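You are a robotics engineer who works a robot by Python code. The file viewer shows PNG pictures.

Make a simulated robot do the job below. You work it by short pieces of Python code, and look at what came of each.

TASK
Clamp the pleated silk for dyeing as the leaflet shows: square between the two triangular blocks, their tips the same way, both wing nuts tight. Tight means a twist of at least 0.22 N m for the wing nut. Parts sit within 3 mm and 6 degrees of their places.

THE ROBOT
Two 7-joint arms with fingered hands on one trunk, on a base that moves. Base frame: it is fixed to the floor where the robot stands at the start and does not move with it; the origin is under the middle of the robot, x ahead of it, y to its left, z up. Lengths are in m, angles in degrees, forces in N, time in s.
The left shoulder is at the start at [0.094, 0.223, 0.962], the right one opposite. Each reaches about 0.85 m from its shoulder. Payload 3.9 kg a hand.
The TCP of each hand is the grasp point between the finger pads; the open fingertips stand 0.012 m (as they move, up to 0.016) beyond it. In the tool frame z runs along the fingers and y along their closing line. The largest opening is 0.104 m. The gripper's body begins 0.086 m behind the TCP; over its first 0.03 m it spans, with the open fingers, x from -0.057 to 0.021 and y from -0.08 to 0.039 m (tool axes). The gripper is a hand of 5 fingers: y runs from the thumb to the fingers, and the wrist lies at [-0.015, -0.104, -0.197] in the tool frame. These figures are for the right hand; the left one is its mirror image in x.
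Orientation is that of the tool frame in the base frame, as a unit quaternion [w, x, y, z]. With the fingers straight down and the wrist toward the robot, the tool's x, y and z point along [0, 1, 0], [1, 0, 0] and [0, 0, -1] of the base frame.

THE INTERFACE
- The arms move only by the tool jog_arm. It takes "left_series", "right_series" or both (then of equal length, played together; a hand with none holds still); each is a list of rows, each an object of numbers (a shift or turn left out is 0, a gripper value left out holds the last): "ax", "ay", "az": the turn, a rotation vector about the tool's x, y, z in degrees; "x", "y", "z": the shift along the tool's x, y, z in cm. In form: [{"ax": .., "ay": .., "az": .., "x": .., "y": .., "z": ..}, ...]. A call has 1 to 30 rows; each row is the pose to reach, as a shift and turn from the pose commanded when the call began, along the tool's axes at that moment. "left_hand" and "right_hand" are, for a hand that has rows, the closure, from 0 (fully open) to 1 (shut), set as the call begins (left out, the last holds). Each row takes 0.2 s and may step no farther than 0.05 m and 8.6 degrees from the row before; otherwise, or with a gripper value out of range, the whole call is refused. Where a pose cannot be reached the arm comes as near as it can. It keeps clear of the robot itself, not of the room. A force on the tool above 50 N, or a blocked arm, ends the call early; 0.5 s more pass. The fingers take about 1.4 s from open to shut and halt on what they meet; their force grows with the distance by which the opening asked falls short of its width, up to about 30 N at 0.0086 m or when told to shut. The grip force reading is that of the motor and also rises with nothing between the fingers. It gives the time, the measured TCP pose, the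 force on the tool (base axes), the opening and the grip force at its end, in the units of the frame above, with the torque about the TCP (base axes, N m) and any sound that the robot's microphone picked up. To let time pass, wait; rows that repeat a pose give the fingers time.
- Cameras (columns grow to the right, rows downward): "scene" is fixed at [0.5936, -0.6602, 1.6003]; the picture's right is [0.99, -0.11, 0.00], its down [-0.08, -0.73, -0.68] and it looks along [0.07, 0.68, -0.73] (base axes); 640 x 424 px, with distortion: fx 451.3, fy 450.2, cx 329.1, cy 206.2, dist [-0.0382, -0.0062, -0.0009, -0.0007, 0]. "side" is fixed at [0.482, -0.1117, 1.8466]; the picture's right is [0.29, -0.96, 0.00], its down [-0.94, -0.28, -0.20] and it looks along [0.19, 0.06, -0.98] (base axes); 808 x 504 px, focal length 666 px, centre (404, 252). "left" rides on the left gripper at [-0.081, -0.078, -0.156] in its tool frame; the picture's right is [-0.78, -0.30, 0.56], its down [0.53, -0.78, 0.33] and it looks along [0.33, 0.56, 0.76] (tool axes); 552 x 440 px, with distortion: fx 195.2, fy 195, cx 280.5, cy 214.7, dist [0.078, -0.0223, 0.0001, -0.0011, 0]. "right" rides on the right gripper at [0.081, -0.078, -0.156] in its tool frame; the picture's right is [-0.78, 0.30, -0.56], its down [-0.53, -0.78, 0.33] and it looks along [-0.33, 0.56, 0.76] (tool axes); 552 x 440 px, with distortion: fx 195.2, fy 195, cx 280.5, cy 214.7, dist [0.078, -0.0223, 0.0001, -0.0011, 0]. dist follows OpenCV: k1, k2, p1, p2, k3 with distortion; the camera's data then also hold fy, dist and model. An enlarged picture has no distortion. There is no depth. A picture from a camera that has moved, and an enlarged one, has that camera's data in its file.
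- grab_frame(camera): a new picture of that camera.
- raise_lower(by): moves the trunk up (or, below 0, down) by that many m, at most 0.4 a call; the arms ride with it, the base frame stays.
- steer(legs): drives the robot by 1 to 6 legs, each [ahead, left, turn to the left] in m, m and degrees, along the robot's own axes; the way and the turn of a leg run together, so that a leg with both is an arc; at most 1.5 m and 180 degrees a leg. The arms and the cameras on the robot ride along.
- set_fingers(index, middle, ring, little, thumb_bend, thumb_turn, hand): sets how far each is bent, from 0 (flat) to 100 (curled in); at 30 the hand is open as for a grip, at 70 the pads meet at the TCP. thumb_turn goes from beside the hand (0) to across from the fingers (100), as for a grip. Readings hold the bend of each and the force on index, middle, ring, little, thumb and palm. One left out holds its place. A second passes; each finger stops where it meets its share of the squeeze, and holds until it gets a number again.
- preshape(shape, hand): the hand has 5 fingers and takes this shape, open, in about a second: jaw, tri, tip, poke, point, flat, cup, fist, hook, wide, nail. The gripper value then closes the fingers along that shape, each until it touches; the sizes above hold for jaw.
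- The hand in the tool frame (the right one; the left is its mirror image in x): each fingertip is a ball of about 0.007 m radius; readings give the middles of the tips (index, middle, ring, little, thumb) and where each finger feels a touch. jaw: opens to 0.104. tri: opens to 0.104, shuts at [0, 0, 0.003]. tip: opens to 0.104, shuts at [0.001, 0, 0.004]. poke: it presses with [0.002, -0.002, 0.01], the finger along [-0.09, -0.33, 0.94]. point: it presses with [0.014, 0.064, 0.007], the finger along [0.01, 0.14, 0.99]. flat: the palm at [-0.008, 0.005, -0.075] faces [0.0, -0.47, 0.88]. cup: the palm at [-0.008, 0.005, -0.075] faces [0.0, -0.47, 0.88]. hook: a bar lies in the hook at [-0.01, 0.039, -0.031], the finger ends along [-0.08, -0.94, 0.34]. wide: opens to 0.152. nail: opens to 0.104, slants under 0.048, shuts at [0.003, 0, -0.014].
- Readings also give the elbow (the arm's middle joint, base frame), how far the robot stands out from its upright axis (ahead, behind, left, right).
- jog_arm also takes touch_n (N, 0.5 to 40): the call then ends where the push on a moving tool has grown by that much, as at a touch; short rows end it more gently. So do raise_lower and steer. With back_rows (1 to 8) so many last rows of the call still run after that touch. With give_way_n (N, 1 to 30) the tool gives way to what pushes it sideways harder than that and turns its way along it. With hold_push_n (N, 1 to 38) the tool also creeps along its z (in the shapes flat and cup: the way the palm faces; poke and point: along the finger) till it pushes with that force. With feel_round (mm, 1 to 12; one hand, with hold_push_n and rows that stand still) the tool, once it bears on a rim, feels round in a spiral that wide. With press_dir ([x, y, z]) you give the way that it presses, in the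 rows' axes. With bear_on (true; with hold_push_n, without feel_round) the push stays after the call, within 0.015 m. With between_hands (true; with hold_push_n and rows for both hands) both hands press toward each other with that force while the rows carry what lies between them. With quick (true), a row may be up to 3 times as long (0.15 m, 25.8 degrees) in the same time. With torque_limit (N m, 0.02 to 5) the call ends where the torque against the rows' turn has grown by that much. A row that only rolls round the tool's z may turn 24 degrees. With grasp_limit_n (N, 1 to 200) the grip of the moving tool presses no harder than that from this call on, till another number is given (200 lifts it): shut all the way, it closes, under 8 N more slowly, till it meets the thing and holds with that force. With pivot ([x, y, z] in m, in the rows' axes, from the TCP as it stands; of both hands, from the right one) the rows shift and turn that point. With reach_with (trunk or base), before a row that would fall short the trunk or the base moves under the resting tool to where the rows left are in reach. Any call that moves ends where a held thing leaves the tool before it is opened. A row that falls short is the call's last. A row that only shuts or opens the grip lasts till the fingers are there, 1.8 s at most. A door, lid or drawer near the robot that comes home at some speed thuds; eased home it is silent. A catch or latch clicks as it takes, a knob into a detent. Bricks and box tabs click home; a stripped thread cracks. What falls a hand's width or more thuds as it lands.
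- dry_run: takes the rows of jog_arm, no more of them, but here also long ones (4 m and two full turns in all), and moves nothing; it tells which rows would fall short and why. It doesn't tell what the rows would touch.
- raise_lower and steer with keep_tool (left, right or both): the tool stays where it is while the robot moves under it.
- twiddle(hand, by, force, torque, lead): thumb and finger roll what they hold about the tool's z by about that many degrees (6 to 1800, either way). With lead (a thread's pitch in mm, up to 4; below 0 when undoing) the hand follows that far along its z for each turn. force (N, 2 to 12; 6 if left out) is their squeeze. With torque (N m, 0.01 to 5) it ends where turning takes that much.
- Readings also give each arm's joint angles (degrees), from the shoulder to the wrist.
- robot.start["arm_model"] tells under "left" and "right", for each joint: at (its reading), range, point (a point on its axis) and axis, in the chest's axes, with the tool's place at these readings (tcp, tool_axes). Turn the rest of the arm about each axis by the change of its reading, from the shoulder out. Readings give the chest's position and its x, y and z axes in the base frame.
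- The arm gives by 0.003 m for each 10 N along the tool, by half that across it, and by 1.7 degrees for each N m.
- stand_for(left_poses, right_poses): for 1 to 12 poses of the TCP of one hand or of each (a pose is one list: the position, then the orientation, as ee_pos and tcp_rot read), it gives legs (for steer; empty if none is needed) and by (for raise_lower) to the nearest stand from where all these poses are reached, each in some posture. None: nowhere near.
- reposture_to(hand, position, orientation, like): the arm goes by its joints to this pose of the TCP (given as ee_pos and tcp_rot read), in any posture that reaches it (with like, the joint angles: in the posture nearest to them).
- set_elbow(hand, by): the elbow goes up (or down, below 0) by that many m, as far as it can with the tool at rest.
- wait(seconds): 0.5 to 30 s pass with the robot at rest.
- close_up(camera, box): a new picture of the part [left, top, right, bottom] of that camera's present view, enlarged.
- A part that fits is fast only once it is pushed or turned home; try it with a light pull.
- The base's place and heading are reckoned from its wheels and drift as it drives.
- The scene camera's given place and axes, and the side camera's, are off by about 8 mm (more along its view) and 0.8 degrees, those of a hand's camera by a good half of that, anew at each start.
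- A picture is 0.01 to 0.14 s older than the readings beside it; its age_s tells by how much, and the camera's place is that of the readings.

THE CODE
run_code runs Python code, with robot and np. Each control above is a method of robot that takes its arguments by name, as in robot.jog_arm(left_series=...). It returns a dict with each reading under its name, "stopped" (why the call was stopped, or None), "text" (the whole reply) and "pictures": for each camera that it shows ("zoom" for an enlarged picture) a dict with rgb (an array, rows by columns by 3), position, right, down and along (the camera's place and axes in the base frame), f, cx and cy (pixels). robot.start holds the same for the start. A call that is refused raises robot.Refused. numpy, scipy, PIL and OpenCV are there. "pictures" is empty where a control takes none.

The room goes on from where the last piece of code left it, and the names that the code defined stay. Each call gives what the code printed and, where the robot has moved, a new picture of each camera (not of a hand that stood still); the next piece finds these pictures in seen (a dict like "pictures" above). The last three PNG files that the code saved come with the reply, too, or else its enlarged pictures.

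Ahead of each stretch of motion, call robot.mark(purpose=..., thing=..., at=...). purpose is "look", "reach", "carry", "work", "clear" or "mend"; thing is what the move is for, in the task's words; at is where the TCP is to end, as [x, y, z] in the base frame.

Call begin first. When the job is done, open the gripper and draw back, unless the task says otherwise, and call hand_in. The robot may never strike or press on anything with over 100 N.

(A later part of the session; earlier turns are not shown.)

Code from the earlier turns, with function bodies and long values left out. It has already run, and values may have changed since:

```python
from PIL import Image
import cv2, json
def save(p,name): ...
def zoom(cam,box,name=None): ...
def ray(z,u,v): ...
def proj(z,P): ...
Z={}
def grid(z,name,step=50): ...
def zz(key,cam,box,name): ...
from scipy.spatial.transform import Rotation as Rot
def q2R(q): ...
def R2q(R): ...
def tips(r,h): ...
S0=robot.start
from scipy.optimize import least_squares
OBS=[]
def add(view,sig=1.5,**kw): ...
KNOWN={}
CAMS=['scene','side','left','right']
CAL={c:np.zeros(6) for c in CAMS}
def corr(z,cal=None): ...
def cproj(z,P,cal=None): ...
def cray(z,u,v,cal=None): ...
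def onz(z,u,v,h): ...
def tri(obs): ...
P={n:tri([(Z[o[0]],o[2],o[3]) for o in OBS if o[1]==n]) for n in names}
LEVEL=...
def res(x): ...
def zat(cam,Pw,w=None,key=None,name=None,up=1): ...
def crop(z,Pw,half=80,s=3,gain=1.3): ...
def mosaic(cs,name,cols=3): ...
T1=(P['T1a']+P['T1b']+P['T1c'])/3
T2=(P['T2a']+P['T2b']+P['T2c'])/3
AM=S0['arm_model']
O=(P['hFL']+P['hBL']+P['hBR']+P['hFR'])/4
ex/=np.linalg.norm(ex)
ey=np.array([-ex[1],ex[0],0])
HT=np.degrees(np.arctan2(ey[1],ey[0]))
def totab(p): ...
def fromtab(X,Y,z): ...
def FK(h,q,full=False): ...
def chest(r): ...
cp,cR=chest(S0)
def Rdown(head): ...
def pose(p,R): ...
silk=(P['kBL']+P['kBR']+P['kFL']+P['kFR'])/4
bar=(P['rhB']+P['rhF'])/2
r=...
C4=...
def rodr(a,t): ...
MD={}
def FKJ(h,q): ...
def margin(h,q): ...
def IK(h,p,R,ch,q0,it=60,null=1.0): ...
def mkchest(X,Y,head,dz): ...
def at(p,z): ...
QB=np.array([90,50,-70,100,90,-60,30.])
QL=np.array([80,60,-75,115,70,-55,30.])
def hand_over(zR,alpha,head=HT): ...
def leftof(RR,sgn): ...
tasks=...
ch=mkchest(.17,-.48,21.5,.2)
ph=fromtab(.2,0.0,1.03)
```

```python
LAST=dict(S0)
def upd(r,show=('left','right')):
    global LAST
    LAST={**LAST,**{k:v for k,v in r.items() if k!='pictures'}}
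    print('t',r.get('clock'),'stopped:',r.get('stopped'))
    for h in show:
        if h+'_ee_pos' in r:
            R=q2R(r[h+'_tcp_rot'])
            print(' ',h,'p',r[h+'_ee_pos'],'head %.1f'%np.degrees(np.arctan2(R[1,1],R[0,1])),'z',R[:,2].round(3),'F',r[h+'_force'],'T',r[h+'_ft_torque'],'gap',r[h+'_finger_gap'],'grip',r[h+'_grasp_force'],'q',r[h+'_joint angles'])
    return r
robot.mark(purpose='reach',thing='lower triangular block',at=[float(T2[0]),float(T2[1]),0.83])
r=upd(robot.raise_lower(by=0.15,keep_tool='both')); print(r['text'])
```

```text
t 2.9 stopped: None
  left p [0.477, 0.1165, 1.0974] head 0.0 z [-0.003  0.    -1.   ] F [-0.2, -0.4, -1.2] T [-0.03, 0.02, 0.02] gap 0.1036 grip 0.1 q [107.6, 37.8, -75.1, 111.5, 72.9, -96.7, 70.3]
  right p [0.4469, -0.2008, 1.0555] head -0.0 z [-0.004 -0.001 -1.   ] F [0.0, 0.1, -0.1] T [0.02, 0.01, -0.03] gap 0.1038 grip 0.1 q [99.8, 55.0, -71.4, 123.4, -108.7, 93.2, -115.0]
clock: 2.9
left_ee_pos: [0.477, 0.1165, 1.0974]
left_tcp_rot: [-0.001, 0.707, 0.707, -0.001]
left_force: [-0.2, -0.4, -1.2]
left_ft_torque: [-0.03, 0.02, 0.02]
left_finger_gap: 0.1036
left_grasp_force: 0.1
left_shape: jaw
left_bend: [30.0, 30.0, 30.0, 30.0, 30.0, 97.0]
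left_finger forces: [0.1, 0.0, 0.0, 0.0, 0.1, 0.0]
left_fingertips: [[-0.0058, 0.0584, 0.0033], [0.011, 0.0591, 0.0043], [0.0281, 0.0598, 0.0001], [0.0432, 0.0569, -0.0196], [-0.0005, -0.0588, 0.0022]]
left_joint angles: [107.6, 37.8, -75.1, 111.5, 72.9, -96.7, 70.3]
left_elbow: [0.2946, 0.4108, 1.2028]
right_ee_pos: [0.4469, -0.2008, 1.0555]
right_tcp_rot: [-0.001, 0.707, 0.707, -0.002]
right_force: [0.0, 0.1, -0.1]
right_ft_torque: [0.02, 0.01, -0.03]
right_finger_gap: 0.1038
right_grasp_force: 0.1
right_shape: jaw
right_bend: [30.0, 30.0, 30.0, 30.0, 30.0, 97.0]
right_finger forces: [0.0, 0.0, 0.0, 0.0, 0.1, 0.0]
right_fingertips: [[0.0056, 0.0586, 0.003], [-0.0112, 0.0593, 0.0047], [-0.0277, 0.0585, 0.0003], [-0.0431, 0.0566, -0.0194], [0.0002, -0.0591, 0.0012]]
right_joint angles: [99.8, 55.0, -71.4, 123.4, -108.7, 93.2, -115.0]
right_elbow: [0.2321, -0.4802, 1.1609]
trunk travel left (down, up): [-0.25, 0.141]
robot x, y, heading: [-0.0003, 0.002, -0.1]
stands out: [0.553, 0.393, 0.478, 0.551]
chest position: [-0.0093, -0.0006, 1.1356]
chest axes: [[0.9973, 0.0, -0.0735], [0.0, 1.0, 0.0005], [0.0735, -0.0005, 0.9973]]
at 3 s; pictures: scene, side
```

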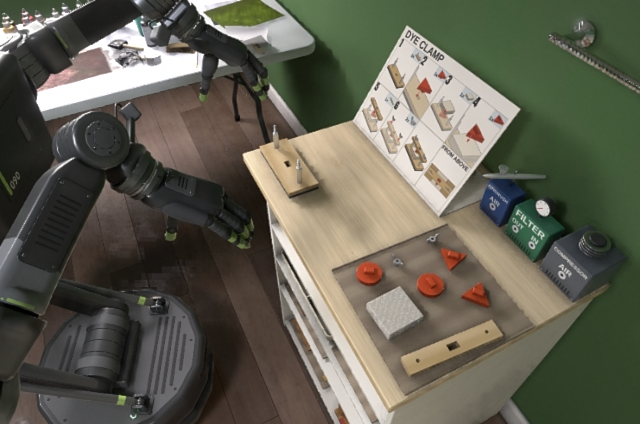

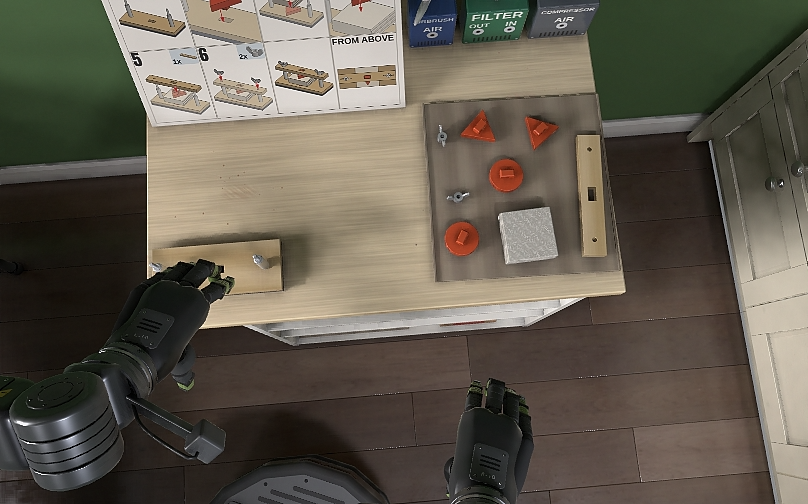

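```python
cp,cR=chest(LAST)
tasks=[('right','T1',at(T1,.825),66),('right','T2l',at(T2,.825),-31.5),('right','silk',at(silk,.815),24),('right','bar',at(bar,.815),106.7),('right','N1',at(P['N1'],.81),100),('right','N2',at(P['N2'],.81),29),('right','O',at(O,.92),21.5),
 ('right','R0',at(P['tipR'],.9),0),('right','R160',at(P['tipR'],.9),160),('right','L50',at(P['tipL'],.9),50),('right','L140',at(P['tipL'],.9),140),('left','O21',at(O,.825),21.5),('left','L-100',at(P['tipL'],.9),-100),('left','L40',at(P['tipL'],.9),40)]
for st in [(.18,-.44,27,0),(.18,-.45,31,0)]:
    ch=mkchest(*st); print(st)
    for h,n,p,hd in tasks:
        q,e,el=IK(h,p,Rdown(hd),ch,QB if h=='right' else QL); print('  ',h,n,q.round(0),'m',margin(h,q).min().round(0),'e',round(e,3),totab(el).round(2))
st=(.18,-.44,27,0); b=fromtab(st[0],st[1],0); print('base goal',b)
Rz=Rot.from_euler('z',st[2],degrees=True).as_matrix()
hov=fromtab(.47,.12,1.0); hov0=Rz.T@(hov-b); print('hover in robot frame',hov0)
qg,e,el=IK('right',hov0,Rdown(-31.5-st[2]),chest(LAST),QB); print(qg,e)
q0=np.array(LAST['right_joint angles'])
for s in np.linspace(0,1,11):
    p,R,_,_=FKJ('right',q0+(qg-q0)*s); print(round(s,1),(cp+cR@p).round(3),totab(cp+cR@p).round(3),(cR@R)[:,2].round(2))
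```

```text
(0.18, -0.44, 27, 0)
   right T1 [ 72.  48. -71.  65.  93. -53. -30.] m 62.0 e 0.0 [ 0.61 -0.15  1.05]
   right T2l [ 81.  48. -90.  76.  46. -80.  94.] m 35.0 e 0.0 [ 0.61 -0.14  1.08]
   right silk [ 62.  81. -80. 121.  41. -51.  61.] m 23.0 e 0.0 [ 0.71 -0.3   1.1 ]
   right bar [ 65.  63. -65.  56. 118. -83. -94.] m 32.0 e 0.0 [ 0.67 -0.22  1.06]
   right N1 [ 73.  34. -68.  46. 105. -70. -71.] m 44.0 e 0.0 [ 0.54 -0.11  1.04]
   right N2 [ 69.  59. -82. 109.  42. -59.  60.] m 35.0 e 0.0 [ 0.65 -0.2   1.06]
   right O [ 103.   -7. -101.   88.   62.  -86.  104.] m 16.0 e 0.0 [ 0.31 -0.08  1.18]
   right R0 [ 107.   -3. -109.   95.   71.  -90.  126.] m 20.0 e 0.0 [ 0.33 -0.08  1.2 ]
   right R160 [ 87.   8. -85.  66. 118. -82. -77.] m 31.0 e 0.0 [ 0.39 -0.06  1.09]
   right L50 [ 90. -11. -92.  78.  52. -74.  72.] m 12.0 e 0.0 [ 0.29 -0.08  1.11]
   right L140 [ 87. -15. -83.  43. 111. -71. -61.] m 8.0 e 0.0 [ 0.27 -0.09  1.1 ]
   left O21 [ 72.  47. -87. 120.  35. -75.  74.] m 24.0 e 0.0 [-0.29 -0.23  1.05]
   left L-100 [ 90.  44. -89.  78. 124. -90. -94.] m 25.0 e 0.0 [-0.28 -0.21  1.11]
   left L40 [ 89.  55. -92. 124.  48. -83.  86.] m 20.0 e 0.0 [-0.32 -0.25  1.12]
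(0.18, -0.45, 31, 0)
   right T1 [ 70.  53. -70.  67.  94. -52. -30.] m 63.0 e 0.0 [ 0.61 -0.15  1.05]
   right T2l [ 80.  54. -89.  78.  46. -79.  95.] m 36.0 e 0.0 [ 0.61 -0.14  1.08]
   right silk [ 61.  86. -80. 122.  41. -49.  63.] m 22.0 e 0.0 [ 0.71 -0.3   1.11]
   right bar [ 61.  68. -63.  57. 119. -82. -95.] m 33.0 e 0.0 [ 0.67 -0.22  1.06]
   right N1 [ 72.  39. -67.  49. 106. -70. -70.] m 45.0 e 0.0 [ 0.54 -0.11  1.04]
   right N2 [ 68.  64. -81. 110.  42. -58.  61.] m 34.0 e 0.0 [ 0.65 -0.19  1.06]
   right O [ 104.   -2. -103.   90.   63.  -85.  106.] m 21.0 e 0.0 [ 0.31 -0.07  1.18]
   right R0 [ 108.    1. -111.   97.   71.  -90.  128.] m 24.0 e 0.0 [ 0.33 -0.07  1.2 ]
   right R160 [ 87.  13. -84.  69. 117. -82. -76.] m 33.0 e 0.0 [ 0.4  -0.06  1.09]
   right L50 [ 91.  -6. -93.  80.  52. -74.  73.] m 17.0 e 0.0 [ 0.29 -0.08  1.11]
   right L140 [ 86.  -9. -82.  47. 109. -70. -59.] m 14.0 e 0.0 [ 0.27 -0.08  1.09]
   left O21 [ 74.  41. -87. 115.  37. -73.  71.] m 29.0 e 0.0 [-0.28 -0.25  1.04]
   left L-100 [ 91.  36. -91.  70. 125. -92. -98.] m 23.0 e 0.0 [-0.26 -0.22  1.12]
   left L40 [ 90.  48. -92. 118.  48. -81.  83.] m 26.0 e 0.0 [-0.31 -0.27  1.12]
base goal [ 0.2279 -0.1104  0.    ]
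hover in robot frame [ 0.5298 -0.3421  1.    ]
[ 118.0758   49.9329 -111.5243   98.7964   68.7782  -94.3407  104.0179] 7.959207485882816e-15
0.0 [ 0.444 -0.2    1.058] [ 0.342 -0.272  1.058] [-0. -0. -1.]
0.1 [ 0.419 -0.106  1.065] [ 0.246 -0.261  1.065] [-0.19  0.52 -0.83]
0.2 [ 0.404 -0.036  1.115] [ 0.175 -0.248  1.115] [-0.27  0.89 -0.37]
0.3 [ 0.424 -0.003  1.186] [ 0.152 -0.218  1.186] [-0.06  0.98  0.18]
0.4 [ 0.479 -0.013  1.242] [ 0.181 -0.17   1.242] [0.36 0.78 0.51]
0.5 [ 0.552 -0.056  1.261] [ 0.248 -0.119  1.261] [0.8  0.39 0.46]
0.6 [ 0.614 -0.12   1.235] [ 0.331 -0.084  1.235] [1.   0.01 0.08]
0.7 [ 0.647 -0.19   1.176] [ 0.407 -0.079  1.176] [ 0.89 -0.21 -0.41]
0.8 [ 0.641 -0.253  1.105] [ 0.464 -0.108  1.105] [ 0.58 -0.24 -0.78]
0.9 [ 0.599 -0.305  1.042] [ 0.497 -0.166  1.042] [ 0.25 -0.12 -0.96]
1.0 [ 0.53  -0.342  1.   ] [ 0.506 -0.244  1.   ] [-0. -0. -1.]
at 3 s; pictures: none, as the robot has not moved
```

```python
st=(.18,-.445,29,0); b=fromtab(st[0],st[1],0)
Rz=Rot.from_euler('z',st[2],degrees=True).as_matrix()
hov=fromtab(.48,.12,1.0); hov0=Rz.T@(hov-b); Rh=Rdown(-31.5-st[2])
qg,e,el=IK('right',hov0,Rh,chest(LAST),QB); print(hov0,qg,e)
try:
    r=upd(robot.reposture_to(hand='right',position=[float(v) for v in hov0],orientation=[float(v) for v in R2q(Rh)],like=[float(v) for v in qg])); print(r['text'])
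except robot.Refused as ex_: print('refused',ex_)
```

```text
[ 0.5212 -0.371   1.    ] [ 117.8221   54.0185 -110.7477   99.4419   67.2832  -95.115   102.4351] 7.881357804385064e-15
t 8.8 stopped: None
  left p [0.4764, 0.1176, 1.0982] head 0.0 z [-0.001  0.001 -1.   ] F [-1.0, 0.3, 0.3] T [0.03, 0.01, 0.01] gap 0.1036 grip 0.1 q [107.8, 37.9, -75.2, 111.6, 73.0, -96.6, 70.3]
  right p [0.5214, -0.3716, 1.0001] head -60.5 z [-0.002  0.001 -1.   ] F [0.7, -0.6, -0.6] T [-0.01, -0.02, -0.06] gap 0.1036 grip 0.0 q [114.0, 55.3, -104.9, 100.4, 65.2, -98.1, 101.5]
clock: 8.8
left_ee_pos: [0.4764, 0.1176, 1.0982]
left_tcp_rot: [-0.001, 0.707, 0.707, 0.0]
left_force: [-1.0, 0.3, 0.3]
left_ft_torque: [0.03, 0.01, 0.01]
left_finger_gap: 0.1036
left_grasp_force: 0.1
left_shape: jaw
left_bend: [30.0, 30.0, 30.0, 30.0, 30.0, 97.0]
left_finger forces: [0.0, 0.0, 0.1, 0.0, 0.1, 0.0]
left_fingertips: [[-0.0058, 0.0584, 0.0033], [0.011, 0.0591, 0.0043], [0.0281, 0.0598, 0.0001], [0.0432, 0.0569, -0.0196], [-0.0005, -0.0588, 0.0022]]
left_joint angles: [107.8, 37.9, -75.2, 111.6, 73.0, -96.6, 70.3]
left_elbow: [0.2947, 0.4098, 1.2049]
right_ee_pos: [0.5214, -0.3716, 1.0001]
right_tcp_rot: [-0.001, 0.967, 0.255, -0.001]
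right_force: [0.7, -0.6, -0.6]
right_ft_torque: [-0.01, -0.02, -0.06]
right_finger_gap: 0.1036
right_grasp_force: 0.0
right_shape: jaw
right_bend: [30.0, 30.0, 30.0, 30.0, 30.0, 97.0]
right_finger forces: [0.0, 0.0, 0.1, 0.1, 0.0, 0.1]
right_fingertips: [[0.0056, 0.0586, 0.003], [-0.0112, 0.0593, 0.0047], [-0.0285, 0.0599, -0.0004], [-0.0431, 0.0566, -0.0194], [0.0002, -0.0591, 0.0012]]
right_joint angles: [114.0, 55.3, -104.9, 100.4, 65.2, -98.1, 101.5]
right_elbow: [0.2237, -0.4815, 1.1955]
trunk travel left (down, up): [-0.25, 0.141]
robot x, y, heading: [-0.0003, 0.002, -0.1]
stands out: [0.566, 0.393, 0.478, 0.555]
chest position: [-0.009, -0.001, 1.1355]
chest axes: [[0.9973, 0.0001, -0.0739], [0.0, 1.0, 0.0008], [0.0739, -0.0008, 0.9973]]
at 9 s; pictures: scene, right, side
```

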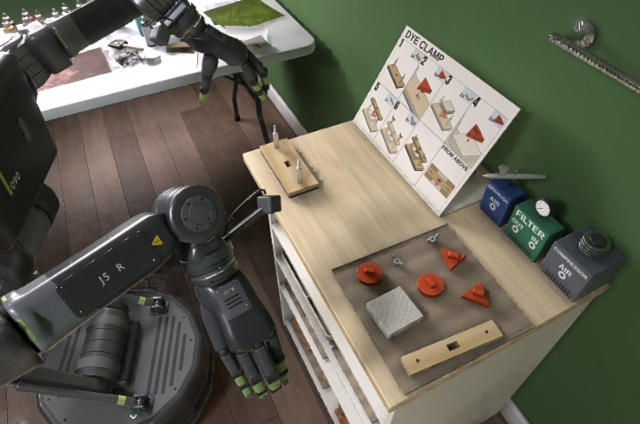

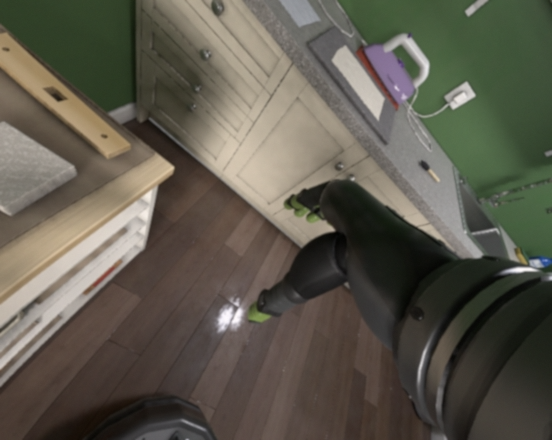

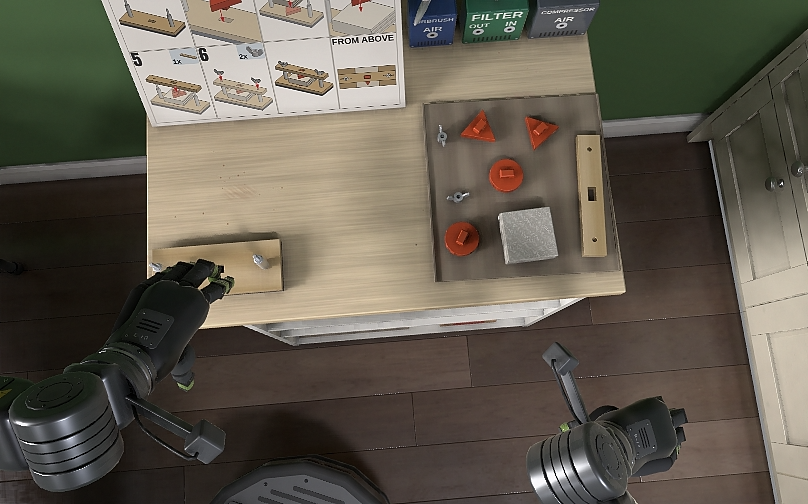

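```python
zz('r2_bar','right',[0,20,190,220],'a.png')
th=np.radians(st[2]+0.1); M=np.array([[np.sin(th),-(1-np.cos(th))],[1-np.cos(th),np.sin(th)]])/th
al=np.linalg.solve(M,b[:2]-[-0.0003,0.002]); print(b,al)
r=upd(robot.steer(legs=[[float(al[0]),float(al[1]),float(st[2]+0.1)]])); print(r['robot x, y, heading'],r['chest position'])
```

```text
r2_bar (443, 552, 3) 451.5
[ 0.2232 -0.1123  0.    ] [ 0.1897 -0.1686]
t 11.1 stopped: None
  left p [0.5849, 0.216, 1.0984] head 28.2 z [-0.003 -0.001 -1.   ] F [-0.1, -0.4, 0.7] T [-0.03, -0.02, 0.02] gap 0.1036 grip 0.1 q [107.8, 37.8, -75.2, 111.5, 73.0, -96.6, 70.3]
  right p [0.8536, -0.1925, 0.9992] head -32.2 z [-0.005 -0.003 -1.   ] F [-0.3, 0.1, 0.5] T [0.0, 0.0, -0.01] gap 0.1036 grip 0.0 q [114.0, 55.2, -105.0, 100.4, 65.2, -98.1, 101.4]
[0.2172, -0.1074, 28.4] [0.2126, -0.1156, 1.1358]
at 11 s; pictures: scene, right, left, side, a.png
```

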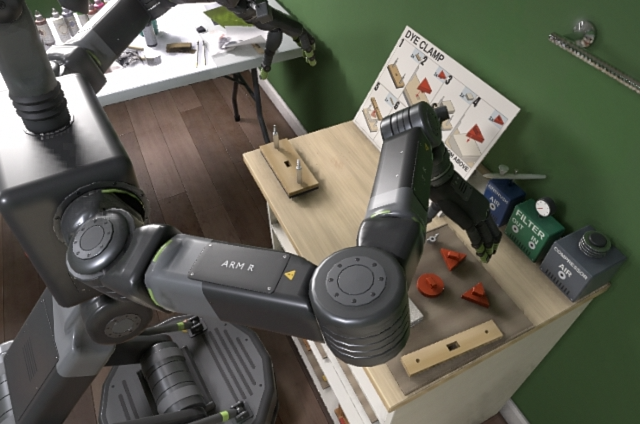

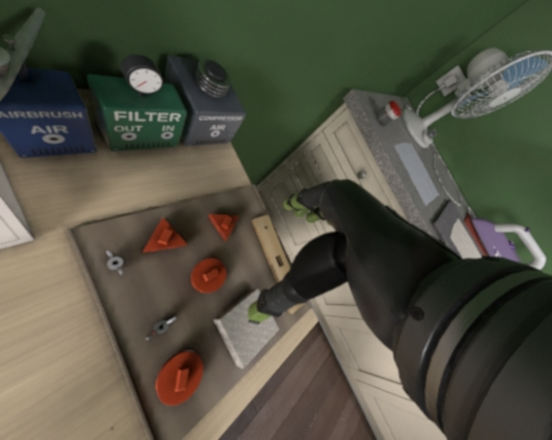

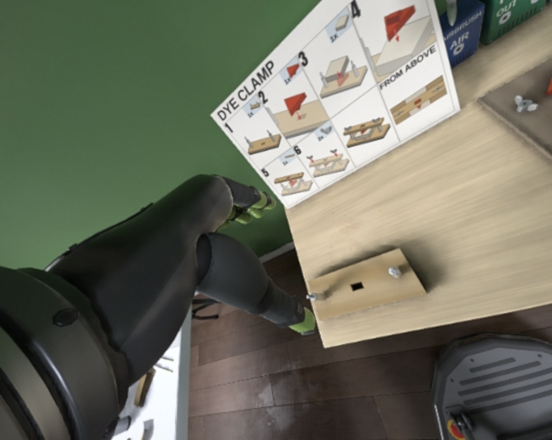

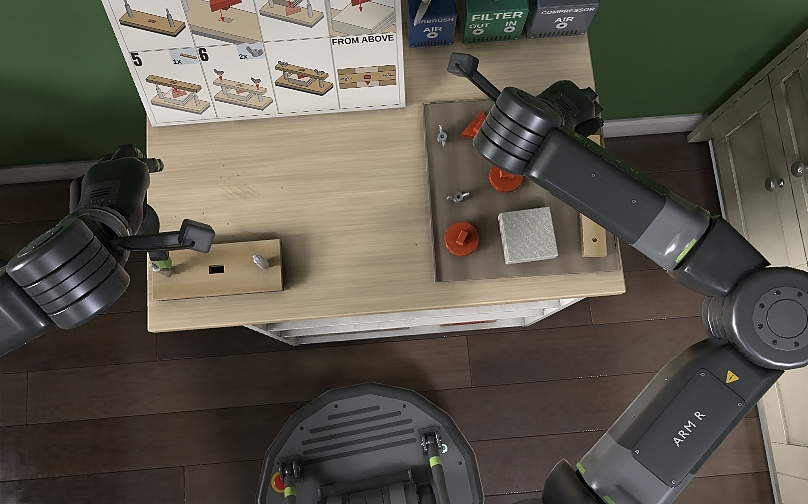

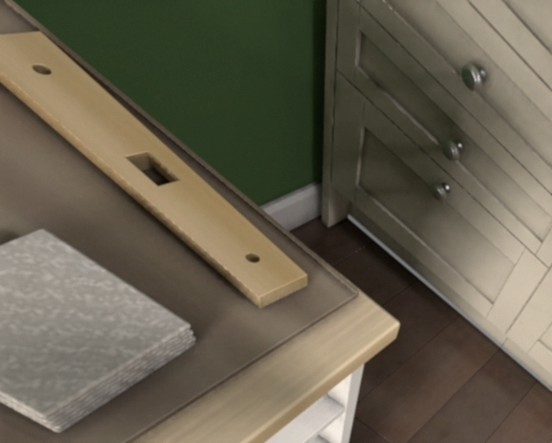

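```python
for k in Z: Z[k]['ep']=0
zz('r3_tri','right',[95,190,255,300],'a.png'); zz('r3_silk','right',[130,240,320,380],'b.png'); zz('l3_base','left',[295,230,440,335],'c.png')
for k in('r3_tri','r3_silk','l3_base'): Z[k]['ep']=1
S1=dict(LAST)
```

```text
r3_tri (443, 552, 3) 712.7
r3_silk (443, 552, 3) 584.9
l3_base (443, 552, 3) 772.2
at 11 s; pictures: a.png, b.png, c.png
```

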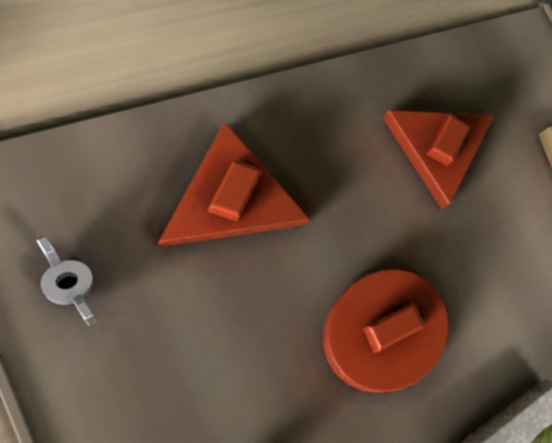

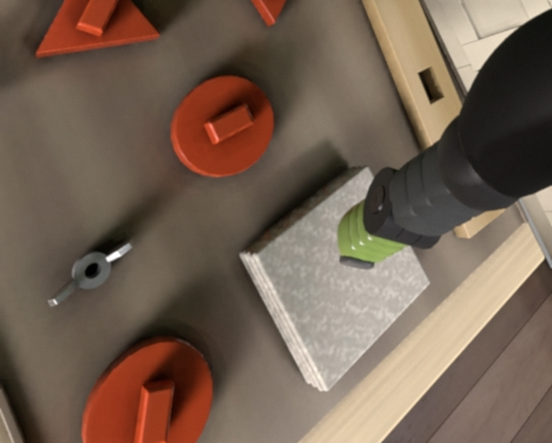

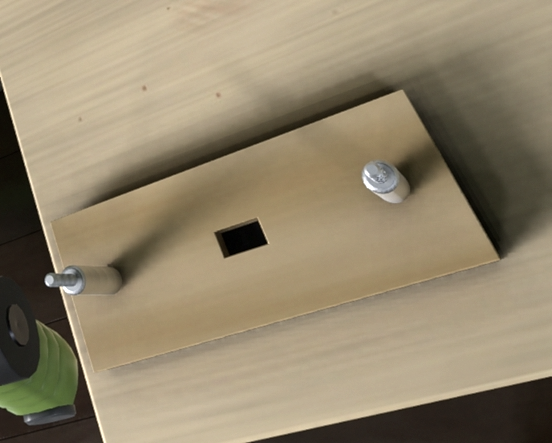

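```python
zz('d3_base','side',[145,222,290,312],'a.png'); zz('s3_rh','scene',[420,195,528,266],'b.png'); zz('l3_n','left',[440,50,552,150],'c.png')
Z['d3_base']['ep']=0; Z['s3_rh']['ep']=0; Z['l3_n']['ep']=1
print(cproj(Z['s3_rh'],tips(S1,'right')))
```

```text
d3_base (504, 808, 3) 3708.8
s3_rh (422, 640, 3) 2631.6
l3_n (443, 552, 3) 906.9
[[384.22   294.914 ]
 [371.2841 340.2195]
 [363.4426 373.5708]
 [356.616  366.1608]
 [ -3.8434 163.6464]]
at 11 s; pictures: a.png, b.png, c.png
```

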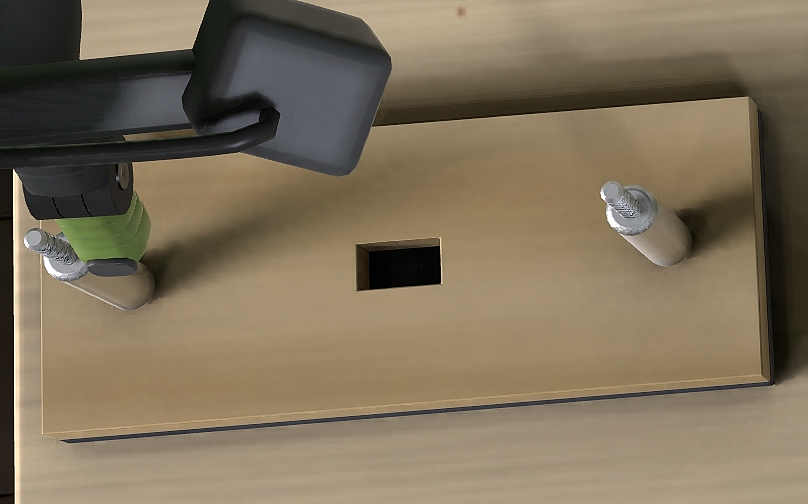

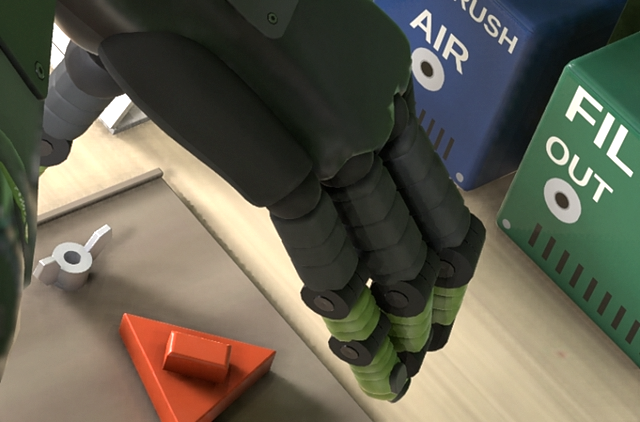

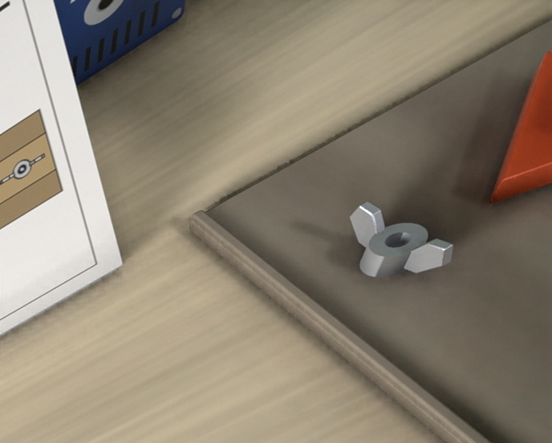

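```python
add('r2_bar',rhB=(42,69),rhF=(252,258),rFR=(306,275),rFL=(262,296),rcBL=(126,156),rcBR=(148,152),rcFR=(179,180),rcFL=(157,185),kBR=(42,230),kFR=(191,325),kFL=(50,419))
add('r3_tri',T1a=(226,123),T1b=(309,219),T1c=(160,240),T2a=(390,110),T2b=(494,116),T2c=(449,201),N1=(66,281))
add('r3_silk',N2=(91,271),kBL=(252,253),kBR=(367,167),kFR=(429,283),kFL=(328,388),rcBL=(419,71),rcBR=(432,67),rcFR=(444,97),rcFL=(431,103))
add('l3_base',bBL=(52,222),bBR=(403,90),bFR=(500,260),bFL=(94,372),hBL=(215,233),hBR=(258,218),hFR=(268,244),hFL=(224,258),tipL=(50,279),tipR=(378,171))
add('d3_base',bBR=(749,97),bFR=(762,376),bFL=(42,433),hBL=(357,244),hBR=(441,238),hFR=(442,284),hFL=(357,291),tipL=(35,238),tipR=(611,190))
add('l3_n',N1=(398,239))
OBS[:]=[o for o in OBS if o[1]!='shL' and (o[0],o[1])!=('s_tri','T2c')]
GRP={'l_base':'L0','l_mat':'L0','l_f':'L0','r_mat':'R0','r_base':'R0','r_f':'R0','r2_bar':'R2','r3_tri':'R3','r3_silk':'R3','l3_base':'L3','l3_n':'L3'}
for k,g in GRP.items(): Z[k]['grp']=g
DR=np.zeros(3); PE={}
KEP={n:0 for n in KNOWN}
def drift(p,dr):
    Rz=rodr([0,0,1.],dr[2]); c=np.array([.22,-.11,0]); return Rz@(p-c)+c+[dr[0],dr[1],0],Rz
def corr(z,cal=None,dr=None,pe=None):
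    c=(cal or CAL)[z['cam']]; dr=DR if dr is None else dr; pe=PE if pe is None else pe
    if '_R' not in z:
        R=np.stack([z['right'],z['down'],z['along']],1); u,_,vt=np.linalg.svd(R); z['_R']=u@vt
    R=z['_R']; g=z.get('grp')
    if g in pe: c=c+pe[g]
    p=np.array(z['position'])+R@c[:3]; R=R@Rot.from_rotvec(c[3:]).as_matrix()
    if z['cam'] in('scene','side') or z.get('ep',1)==0:
        p,Rz=drift(p,dr); R=Rz@R
    return p,R
def bundle(verbose=True):
    global DR,PE
    cnt={}
    for o in OBS: cnt.setdefault(o[1],set()).add(o[0])
    names=sorted(n for n in cnt if n not in KNOWN and len(cnt[n])>1)
    for n in names:
        if n not in P: P[n]=tri([(Z[o[0]],o[2],o[3]) for o in OBS if o[1]==n])
    obs=[o for o in OBS if o[1] in KNOWN or o[1] in names]
    views=sorted({o[0] for o in obs}); grps=sorted({Z[v]['grp'] for v in views if 'grp' in Z[v]}); n0=27+6*len(grps)
    def res(x):
        cal={c:x[6*i:6*i+6] for i,c in enumerate(CAMS)}; dr=x[24:27]; pe={g:x[27+6*i:33+6*i] for i,g in enumerate(grps)}
        pts={n:x[n0+3*i:n0+3+3*i] for i,n in enumerate(names)}
        for n in KNOWN: pts[n]=drift(KNOWN[n],dr)[0] if KEP.get(n,1)==0 else KNOWN[n]
        pr={v:corr(Z[v],cal,dr,pe) for v in views}; r=[]
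        for v,n,u,w,s in obs:
            z=Z[v]; p,R=pr[v]; q=(pts[n]-p)@R; r+=[(z['cx']+z['f']*q[0]/q[2]-u)/s,(z['cy']+z['f']*q[1]/q[2]-w)/s]
        for c in CAMS:
            k=1 if c in('scene','side') else .6
            r+=list(cal[c][:3]/(np.array([.005,.005,.009])*k))+list(cal[c][3:]/(np.radians(.6)*k))
        r+=list(dr/[.01,.01,.02])
        for g in grps: r+=list(pe[g][:3]/.0003)+list(pe[g][3:]/np.radians(.06))
        for g in LEVEL:
            zs=np.array([pts[n][2] for n in g if n in pts]); r+=list((zs-zs.mean())/.0003)
        return np.array(r)
    x0=np.concatenate([CAL[c] for c in CAMS]+[DR]+[PE.get(g,np.zeros(6)) for g in grps]+[P[n] for n in names])
    sol=least_squares(res,x0,loss='soft_l1',x_scale=0.001,max_nfev=40); x=sol.x
    for i,c in enumerate(CAMS): CAL[c]=x[6*i:6*i+6]; print(c,(CAL[c][:3]*1000).round(1),np.degrees(CAL[c][3:]).round(2))
    DR=x[24:27]; print('drift',DR[:2]*1000,np.degrees(DR[2]))
    PE={g:x[27+6*i:33+6*i] for i,g in enumerate(grps)}
    for g in grps: print(' ',g,(PE[g][:3]*1000).round(2),np.degrees(PE[g][3:]).round(2))
    for i,n in enumerate(names): P[n]=x[n0+3*i:n0+3+3*i]
    rr=res(x)
    for i,o in enumerate(obs):
        if np.abs(rr[2*i:2*i+2]).max()>1.5: print(o,rr[2*i:2*i+2].round(1))
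    print('rms',np.sqrt(np.mean(rr[:2*len(obs)]**2)))
def mean(*n): return np.mean([P[k] for k in n],0)
def head(v): return np.degrees(np.arctan2(v[1],v[0]))
def derive():
    global O,ex,ey,HT,T1,T2,silk,bar
    O=mean('hFL','hBL','hBR','hFR'); ex=(P['bBR']-P['bBL']+P['bFR']-P['bFL']); ex[2]=0; ex/=np.linalg.norm(ex); ey=np.array([-ex[1],ex[0],0]); HT=head(ey)
    T1=mean('T1a','T1b','T1c'); T2=mean('T2a','T2b','T2c'); silk=mean('kBL','kBR','kFL','kFR'); bar=mean('rhB','rhF')
    print('O',O,'HT',HT,'tips',P['tipL'],P['tipR'],np.linalg.norm(P['tipL']-P['tipR']),head(P['tipR']-P['tipL'])+90)
    print('T1',T1,head(T1-P['T1b']),'T2',T2,head(P['T2a']-T2),'silk',silk,'bar',bar,head(P['rhB']-P['rhF']),'N',P['N1'],P['N2'])
bundle(); derive()
```

```text
scene [-0.5  1.3 -6.4] [-0.02 -0.49 -0.88]
side [-0.6  2.7  3.6] [ 0.03  0.15 -0.13]
left [-0.3  0.6  6. ] [0.04 0.27 0.85]
right [ 1.8 -0.  -8.6] [-0.26 -0.33 -0.01]
drift [-4.8534  0.9402] -0.05769178374314432
  L0 [ 0.12  0.05 -0.01] [-0.    0.05  0.03]
  L3 [-0.12 -0.04  0.02] [ 0.   -0.04 -0.01]
  R0 [-0.11  0.01 -0.01] [ 0.02 -0.06 -0.  ]
  R2 [-0.02 -0.02  0.01] [-0.03  0.01  0.02]
  R3 [ 0.15  0.   -0.01] [-0.    0.03 -0.02]
('d_silk', 'kFL', 246, 457, 1.5) [2.9 0.8]
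('r2_bar', 'rFL', 262, 296, 1.5) [-2.1  0.9]
('r2_bar', 'kFL', 50, 419, 1.5) [-3.9 -2.5]
('r3_silk', 'kBL', 252, 253, 1.5) [1.8 0.4]
('l3_base', 'tipR', 378, 171, 1.5) [-3.8 -0.5]
rms 0.6267911226956238
O [0.5658 0.2187 0.8182] HT 21.502908649092422 tips [0.5384 0.2888 0.8908] [0.5936 0.149  0.8907] 0.15030843450874748 21.556025816775573
T1 [ 0.9126 -0.1121  0.8154] 66.1467286061636 T2 [ 0.9366 -0.2077  0.8154] 58.702392053545104 silk [ 0.7599 -0.2336  0.8265] bar [ 0.8554 -0.3138  0.8174] 16.673300482499826 N [ 0.8806 -0.0571  0.8143] [ 0.7895 -0.11    0.8143]
at 11 s; pictures: none, as the robot has not moved
```

```python
from scipy.interpolate import CubicSpline, PchipInterpolator
def cur(h): return np.array(LAST[h+'_ee_pos'],float),q2R(LAST[h+'_tcp_rot'])
def path(h,wps,v=.035,w=6.5,n=None,ease=True,start=None):
    """poses (p,R) per row along a smooth curve through wps; v m and w deg per row at most"""
    p0,R0=start or cur(h); ps=[p0]+[np.array(a[0],float) for a in wps]; Rs=[R0]+[a[1] for a in wps]
    rv=[np.zeros(3)]+[Rot.from_matrix(R0.T@R).as_rotvec() for R in Rs[1:]]
    d=[max(np.linalg.norm(ps[i+1]-ps[i])/v,np.degrees(Rot.from_matrix(Rs[i].T@Rs[i+1]).magnitude())/w,1e-3) for i in range(len(ps)-1)]
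    t=np.concatenate([[0],np.cumsum(d)]); fp=PchipInterpolator(t,np.array(ps)); fr=PchipInterpolator(t,np.array(rv))
    tt=np.linspace(0,t[-1],400); PP=fp(tt); RR=Rot.from_rotvec(fr(tt))
    ds=np.maximum(np.linalg.norm(np.diff(PP,axis=0),axis=1)/v,np.degrees((RR[:-1].inv()*RR[1:]).magnitude())/w)+1e-9
    s=np.concatenate([[0],np.cumsum(ds)]); L=s[-1]
    if n is None: n=max(1,int(np.ceil(L+(2 if ease else 0))))
    wt=np.ones(n)
    if ease and n>=4: wt[0]=.45; wt[-1]=.3; wt[-2]=.65; wt[1]=.85 if n>4 else wt[1]
    u=np.interp(np.cumsum(wt)/wt.sum()*L,s,tt)
    return [(fp(x),R0@Rot.from_rotvec(fr(x)).as_matrix()) for x in u]
def torows(h,poses):
    p0,R0=cur(h); out=[]
    for p,R in poses:
        d=R0.T@(p-p0)*100; a=np.degrees(Rot.from_matrix(R0.T@R).as_rotvec())
        out.append(dict(x=float(d[0]),y=float(d[1]),z=float(d[2]),ax=float(a[0]),ay=float(a[1]),az=float(a[2])))
    return out
def jog(left=None,right=None,dry=False,**kw):
    a={}
    if left is not None: a['left_series']=torows('left',left)
    if right is not None: a['right_series']=torows('right',right)
    if dry:
        r=robot.dry_run(**a); print(r['text']); return r
    r=robot.jog_arm(**a,**kw); upd(r,[h for h in('left','right') if h+'_series' in a])
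    extra=[l for l in r['text'].split('\n') if not l.startswith(('left_','right_','clock','trunk','robot x','stands','chest'))]
    if extra: print('  ',extra)
    return r
def fing(h): print(h,'tips',LAST[h+'_fingertips'],'bend',LAST[h+'_bend'],'forces',LAST[h+'_finger forces'])
def mark(purpose,thing,p): robot.mark(purpose=purpose,thing=thing,at=[float(v) for v in p])
hT2=head(P['T2a']-T2)-90
mark('reach','lower triangular block',at(T2,.83))
r=upd(robot.preshape(shape='tip',hand='right'),['right']); fing('right')
ps=path('right',[(at(T2,.868),Rdown(hT2))]); print(len(ps))
r=jog(right=ps,right_hand=0.62); fing('right')
```

```text
t 11.9 stopped: None
  right p [0.8519, -0.1924, 0.9992] head -32.2 z [-0.003 -0.004 -1.   ] F [0.6, 0.1, 0.0] T [0.02, 0.01, 0.0] gap 0.0977 grip 0.1 q [114.0, 55.2, -104.9, 100.4, 65.2, -98.1, 101.5]
right tips [[0.0006, 0.058, 0.0024], [-0.0081, -0.003, -0.0463], [-0.0245, -0.007, -0.0528], [-0.0363, -0.0087, -0.054], [0.0002, -0.0591, 0.0012]] bend [31.0, 92.0, 94.0, 91.0, 33.0, 97.0] forces [0.0, 0.1, 0.0, 0.0, 0.1, 0.1]
7
t 13.9 stopped: None
  right p [0.9368, -0.208, 0.8671] head -31.2 z [-0.003  0.001 -1.   ] F [0.0, 0.1, -0.6] T [0.01, 0.01, 0.02] gap 0.0383 grip 0.1 q [98.2, 50.4, -108.6, 79.8, 57.3, -76.8, 97.2]
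   ["right joints allow a turn about the tool's z of: [70.0, -130.0]"]
right tips [[0.0002, 0.0257, 0.0043], [-0.009, -0.0041, -0.047], [-0.0254, -0.0076, -0.0548], [-0.0361, -0.0095, -0.0622], [0.0004, -0.0273, 0.002]] bend [55.0, 93.0, 95.0, 96.0, 55.0, 100.0] forces [0.0, 0.1, 0.0, 0.0, 0.0, 0.0]
at 14 s; pictures: scene, right, side
```

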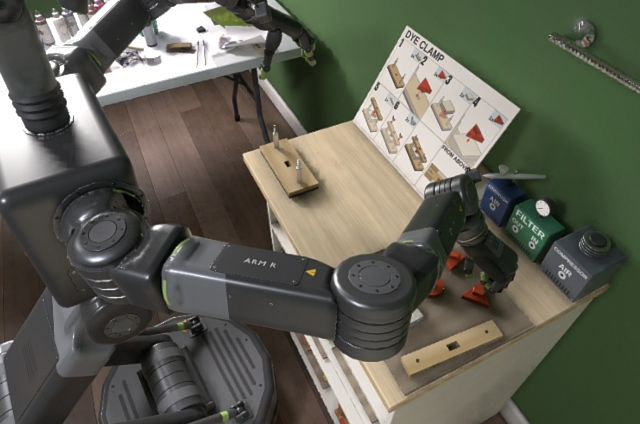

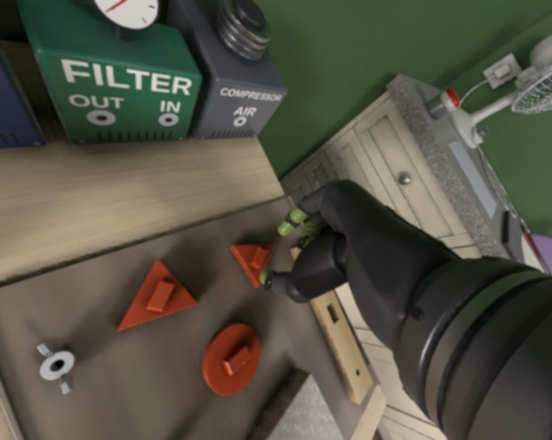

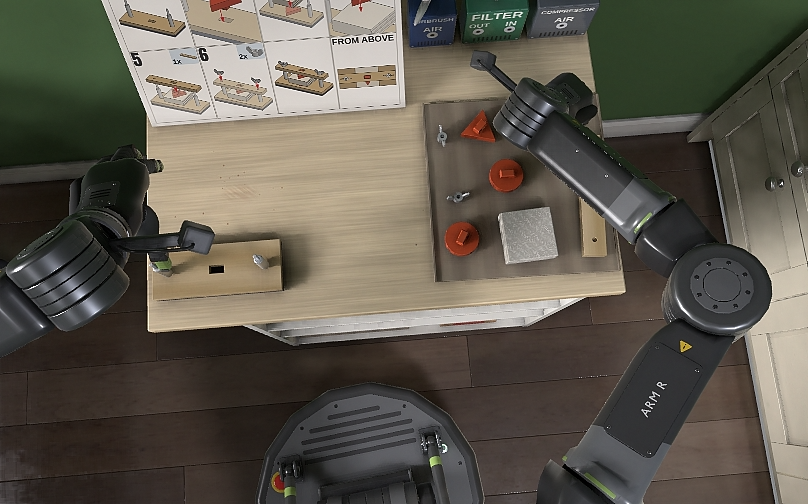

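```python
def big(z,s=2,gain=1.25):
    im=cv2.resize(np.asarray(z['rgb']).astype(np.uint8),None,fx=s,fy=s,interpolation=cv2.INTER_CUBIC)
    c=dict(z); c['rgb']=np.clip(im*gain,0,255).astype(np.uint8); c['f']=z['f']*s; c['cx']=z['cx']*s+(s-1)/2; c['cy']=z['cy']*s+(s-1)/2
    return c
def draw(z,name,pts=None,segs=None,balls=None):
    im=np.ascontiguousarray(np.asarray(z['rgb']).astype(np.uint8).copy())
    I=lambda p:(int(round(p[0]*16)),int(round(p[1]*16)))
    for p in (pts if pts is not None else []): cv2.circle(im,I(cproj(z,p)),40,(0,255,255),1,cv2.LINE_AA,4)
    for a,b_ in (segs or []): cv2.line(im,I(cproj(z,a)),I(cproj(z,b_)),(0,255,255),1,cv2.LINE_AA,4)
    for p in (balls if balls is not None else []):
        d=np.linalg.norm(p-corr(z)[0]); cv2.circle(im,I(cproj(z,p)),int(16*z['f']*.007/d),(255,0,255),1,cv2.LINE_AA,4)
    if name: Image.fromarray(im).save(name)
    c=dict(z); c['rgb']=im; return c
def loop(ps): return [(ps[i],ps[(i+1)%len(ps)]) for i in range(len(ps))]
Z['r4']=big(zat('right',T2+[0,0,.02])); Z['s4']=big(zat('scene',T2+[0,0,.03]))
tp=tips(LAST,'right')[[0,4]]
draw(Z['r4'],'a.png',pts=[P[k] for k in('T2a','T2b','T2c')],balls=tp); draw(Z['s4'],'b.png',pts=[P[k] for k in('T2a','T2b','T2c')],balls=tp)
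zz('r4_n','right',[20,240,220,420],'c.png'); print(cproj(Z['r4_n'],np.array([P[k] for k in('T1a','T1b','T1c','N1')])))
print(cproj(Z['r4'],tp),cproj(Z['s4'],tp))
S4=dict(LAST)
```

```text
r4_n (443, 552, 3) 505.5
[[360.4894  47.3016]
 [457.756  161.9329]
 [269.3422 218.0375]
 [129.389  298.6333]]
[[792.2731 142.9271]
 [611.1088 687.3416]] [[818.457  416.4225]
 [502.5416 288.9703]]
at 14 s; pictures: a.png, b.png, c.png
```

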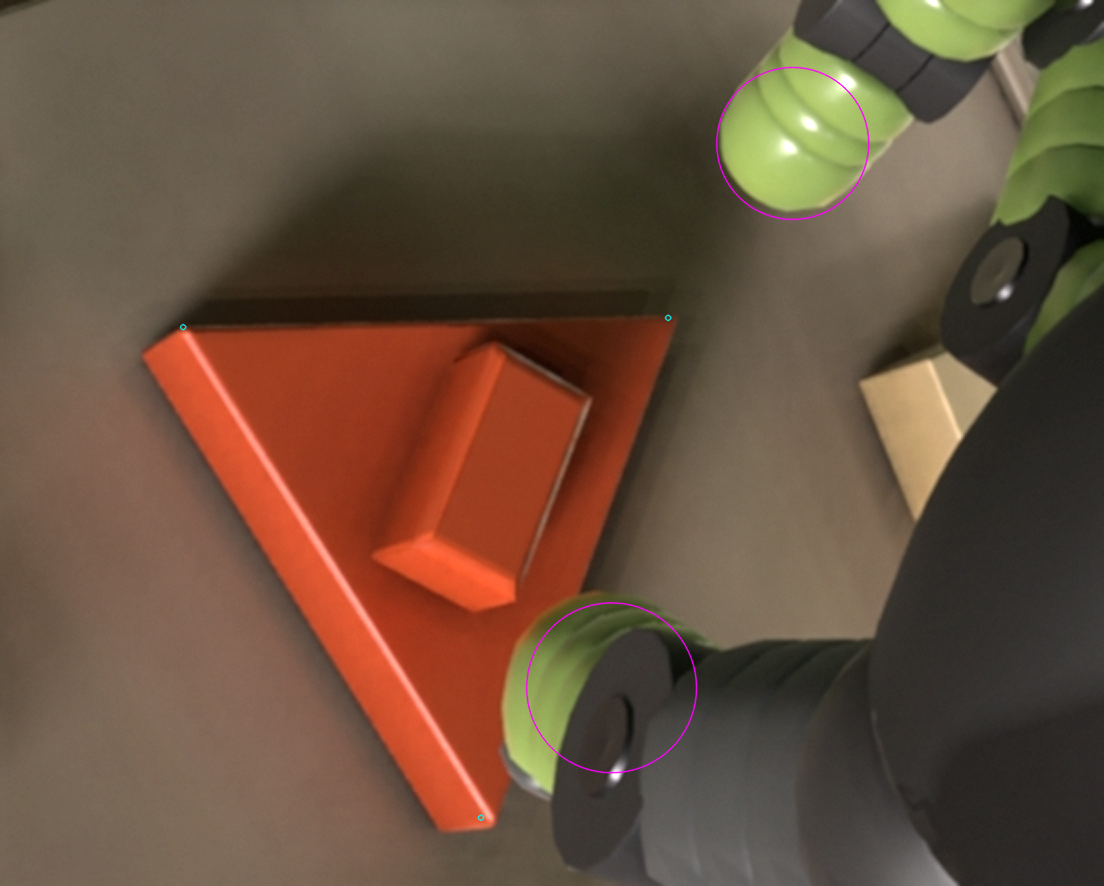

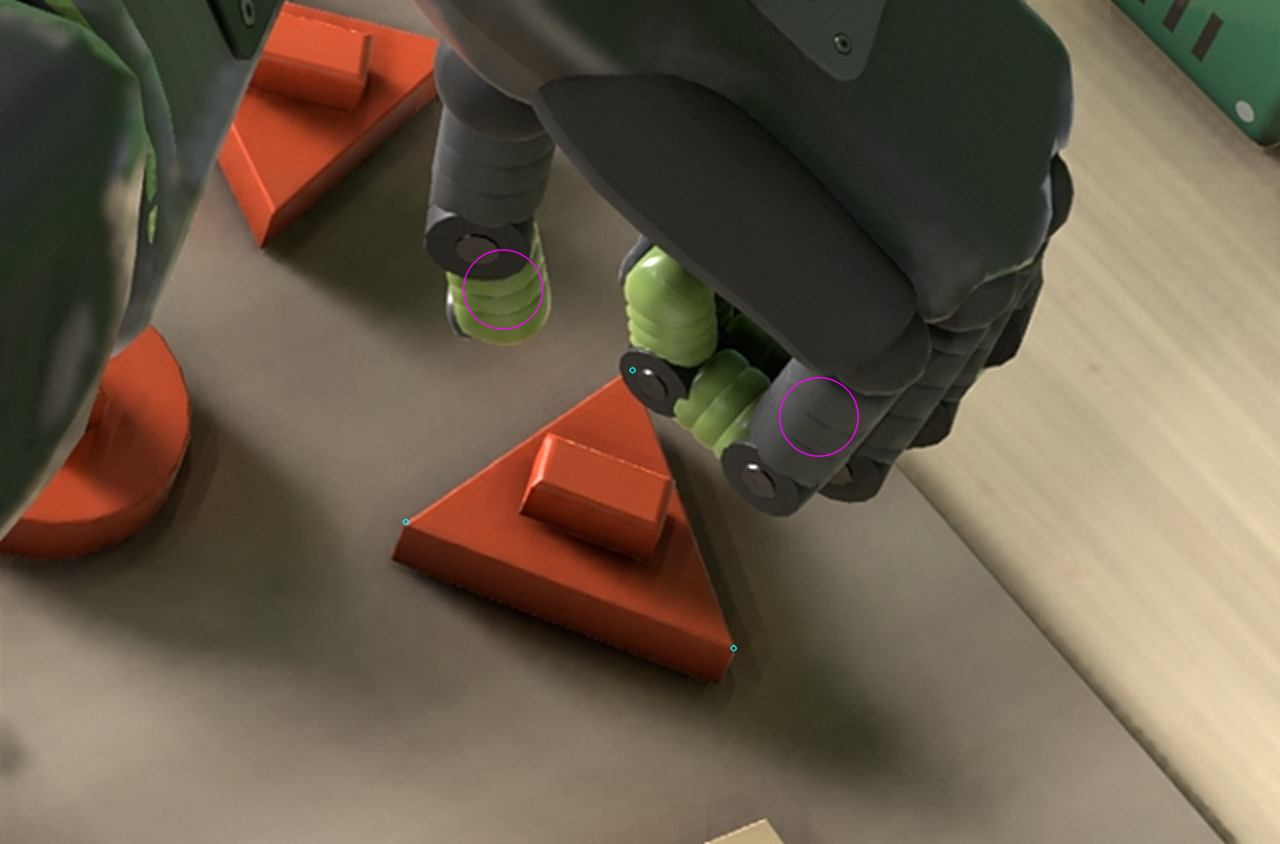

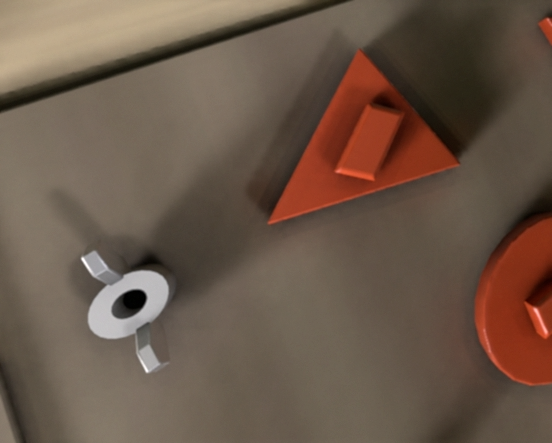

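```python
KNOWN['R4i'],KNOWN['R4t']=tp
Z['r4']['grp']='R4'; Z['r4_n']['grp']='R4'
add('r4',2.5,T2a=(184,328),T2b=(677,320),T2c=(494,822)); add('r4',4,R4i=(790,141)); add('r4',7,R4t=(606,695))
add('s4',2.5,T2c=(408,523),T2b=(734,648)); add('s4',5,R4t=(499,296))
add('r4_n',T1a=(360,50),T1b=(460,163),T1c=(269,224),N1=(129,303))
OBS[:]=[o for o in OBS if (o[0],o[1]) not in [('r2_bar','kFL'),('d_silk','kFL'),('l3_base','tipR')]]
bundle(); derive()
z=Z['r4']; pk=[onz(z,u,v,T2[2]+.010) for u,v in[(501,347),(586,399),(519,583),(434,536)]]; print(np.array(pk),np.mean(pk,0),[np.linalg.norm(pk[i]-pk[i-1]) for i in range(4)])
pb=[onz(z,u,v,T2[2]) for u,v in[(455,360),(372,556),(475,612)]]; print(np.array(pb),np.linalg.norm(pb[0]-pb[1]),np.linalg.norm(pb[2]-pb[1]))
```

```text
scene [-1.1  1.7 -4.5] [ 0.02 -0.47 -0.9 ]
side [-2.3  1.1  4.3] [-0.07  0.26 -0.1 ]
left [0.  0.7 5.2] [0.13 0.27 0.82]
right [ 1.9  0.3 -8.8] [-0.18 -0.28  0.02]
drift [-3.9867  0.7098] -0.0052247368044478605
  L0 [0.07 0.06 0.02] [-0.    0.04  0.03]
  L3 [-0.07 -0.05 -0.01] [ 0.01 -0.03 -0.02]
  R0 [-0.13  0.03 -0.03] [ 0.01 -0.05  0.  ]
  R2 [-0.  0. -0.] [-0.01  0.    0.01]
  R3 [ 0.25  0.07 -0.09] [-0.01  0.04 -0.05]
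  R4 [-0.06 -0.1   0.11] [ 0.   -0.    0.03]
('r_f', 'Rr', 356, 109, 3) [-1.5  1.1]
('r2_bar', 'rFL', 262, 296, 1.5) [-2.2  0.9]
('r3_silk', 'kBL', 252, 253, 1.5) [1.8 0.6]
rms 0.511574221898718
O [0.5662 0.2177 0.8196] HT 21.51626011933139 tips [0.539  0.288  0.8914] [0.5943 0.1487 0.8913] 0.14983967896427597 21.652482222073417
T1 [ 0.9119 -0.1123  0.8177] 66.59065755026039 T2 [ 0.9361 -0.2077  0.8177] 58.88230226887574 silk [ 0.7602 -0.2334  0.8286] bar [ 0.8552 -0.3134  0.8196] 16.71573712780745 N [ 0.8801 -0.0576  0.8164] [ 0.7895 -0.1103  0.8163]
[[ 0.9478 -0.2083  0.8277]
 [ 0.9422 -0.2173  0.8277]
 [ 0.9251 -0.2073  0.8277]
 [ 0.9302 -0.1989  0.8277]] [ 0.9363 -0.208   0.8277] [np.float64(0.019940181250002104), np.float64(0.01054390603047886), np.float64(0.01975987810769724), np.float64(0.009882474953665328)]
[[ 0.9485 -0.2084  0.8177]
 [ 0.9298 -0.1972  0.8177]
 [ 0.9235 -0.2076  0.8177]] 0.02178892845775461 0.012235907409070533
at 14 s; pictures: none, as the robot has not moved
```

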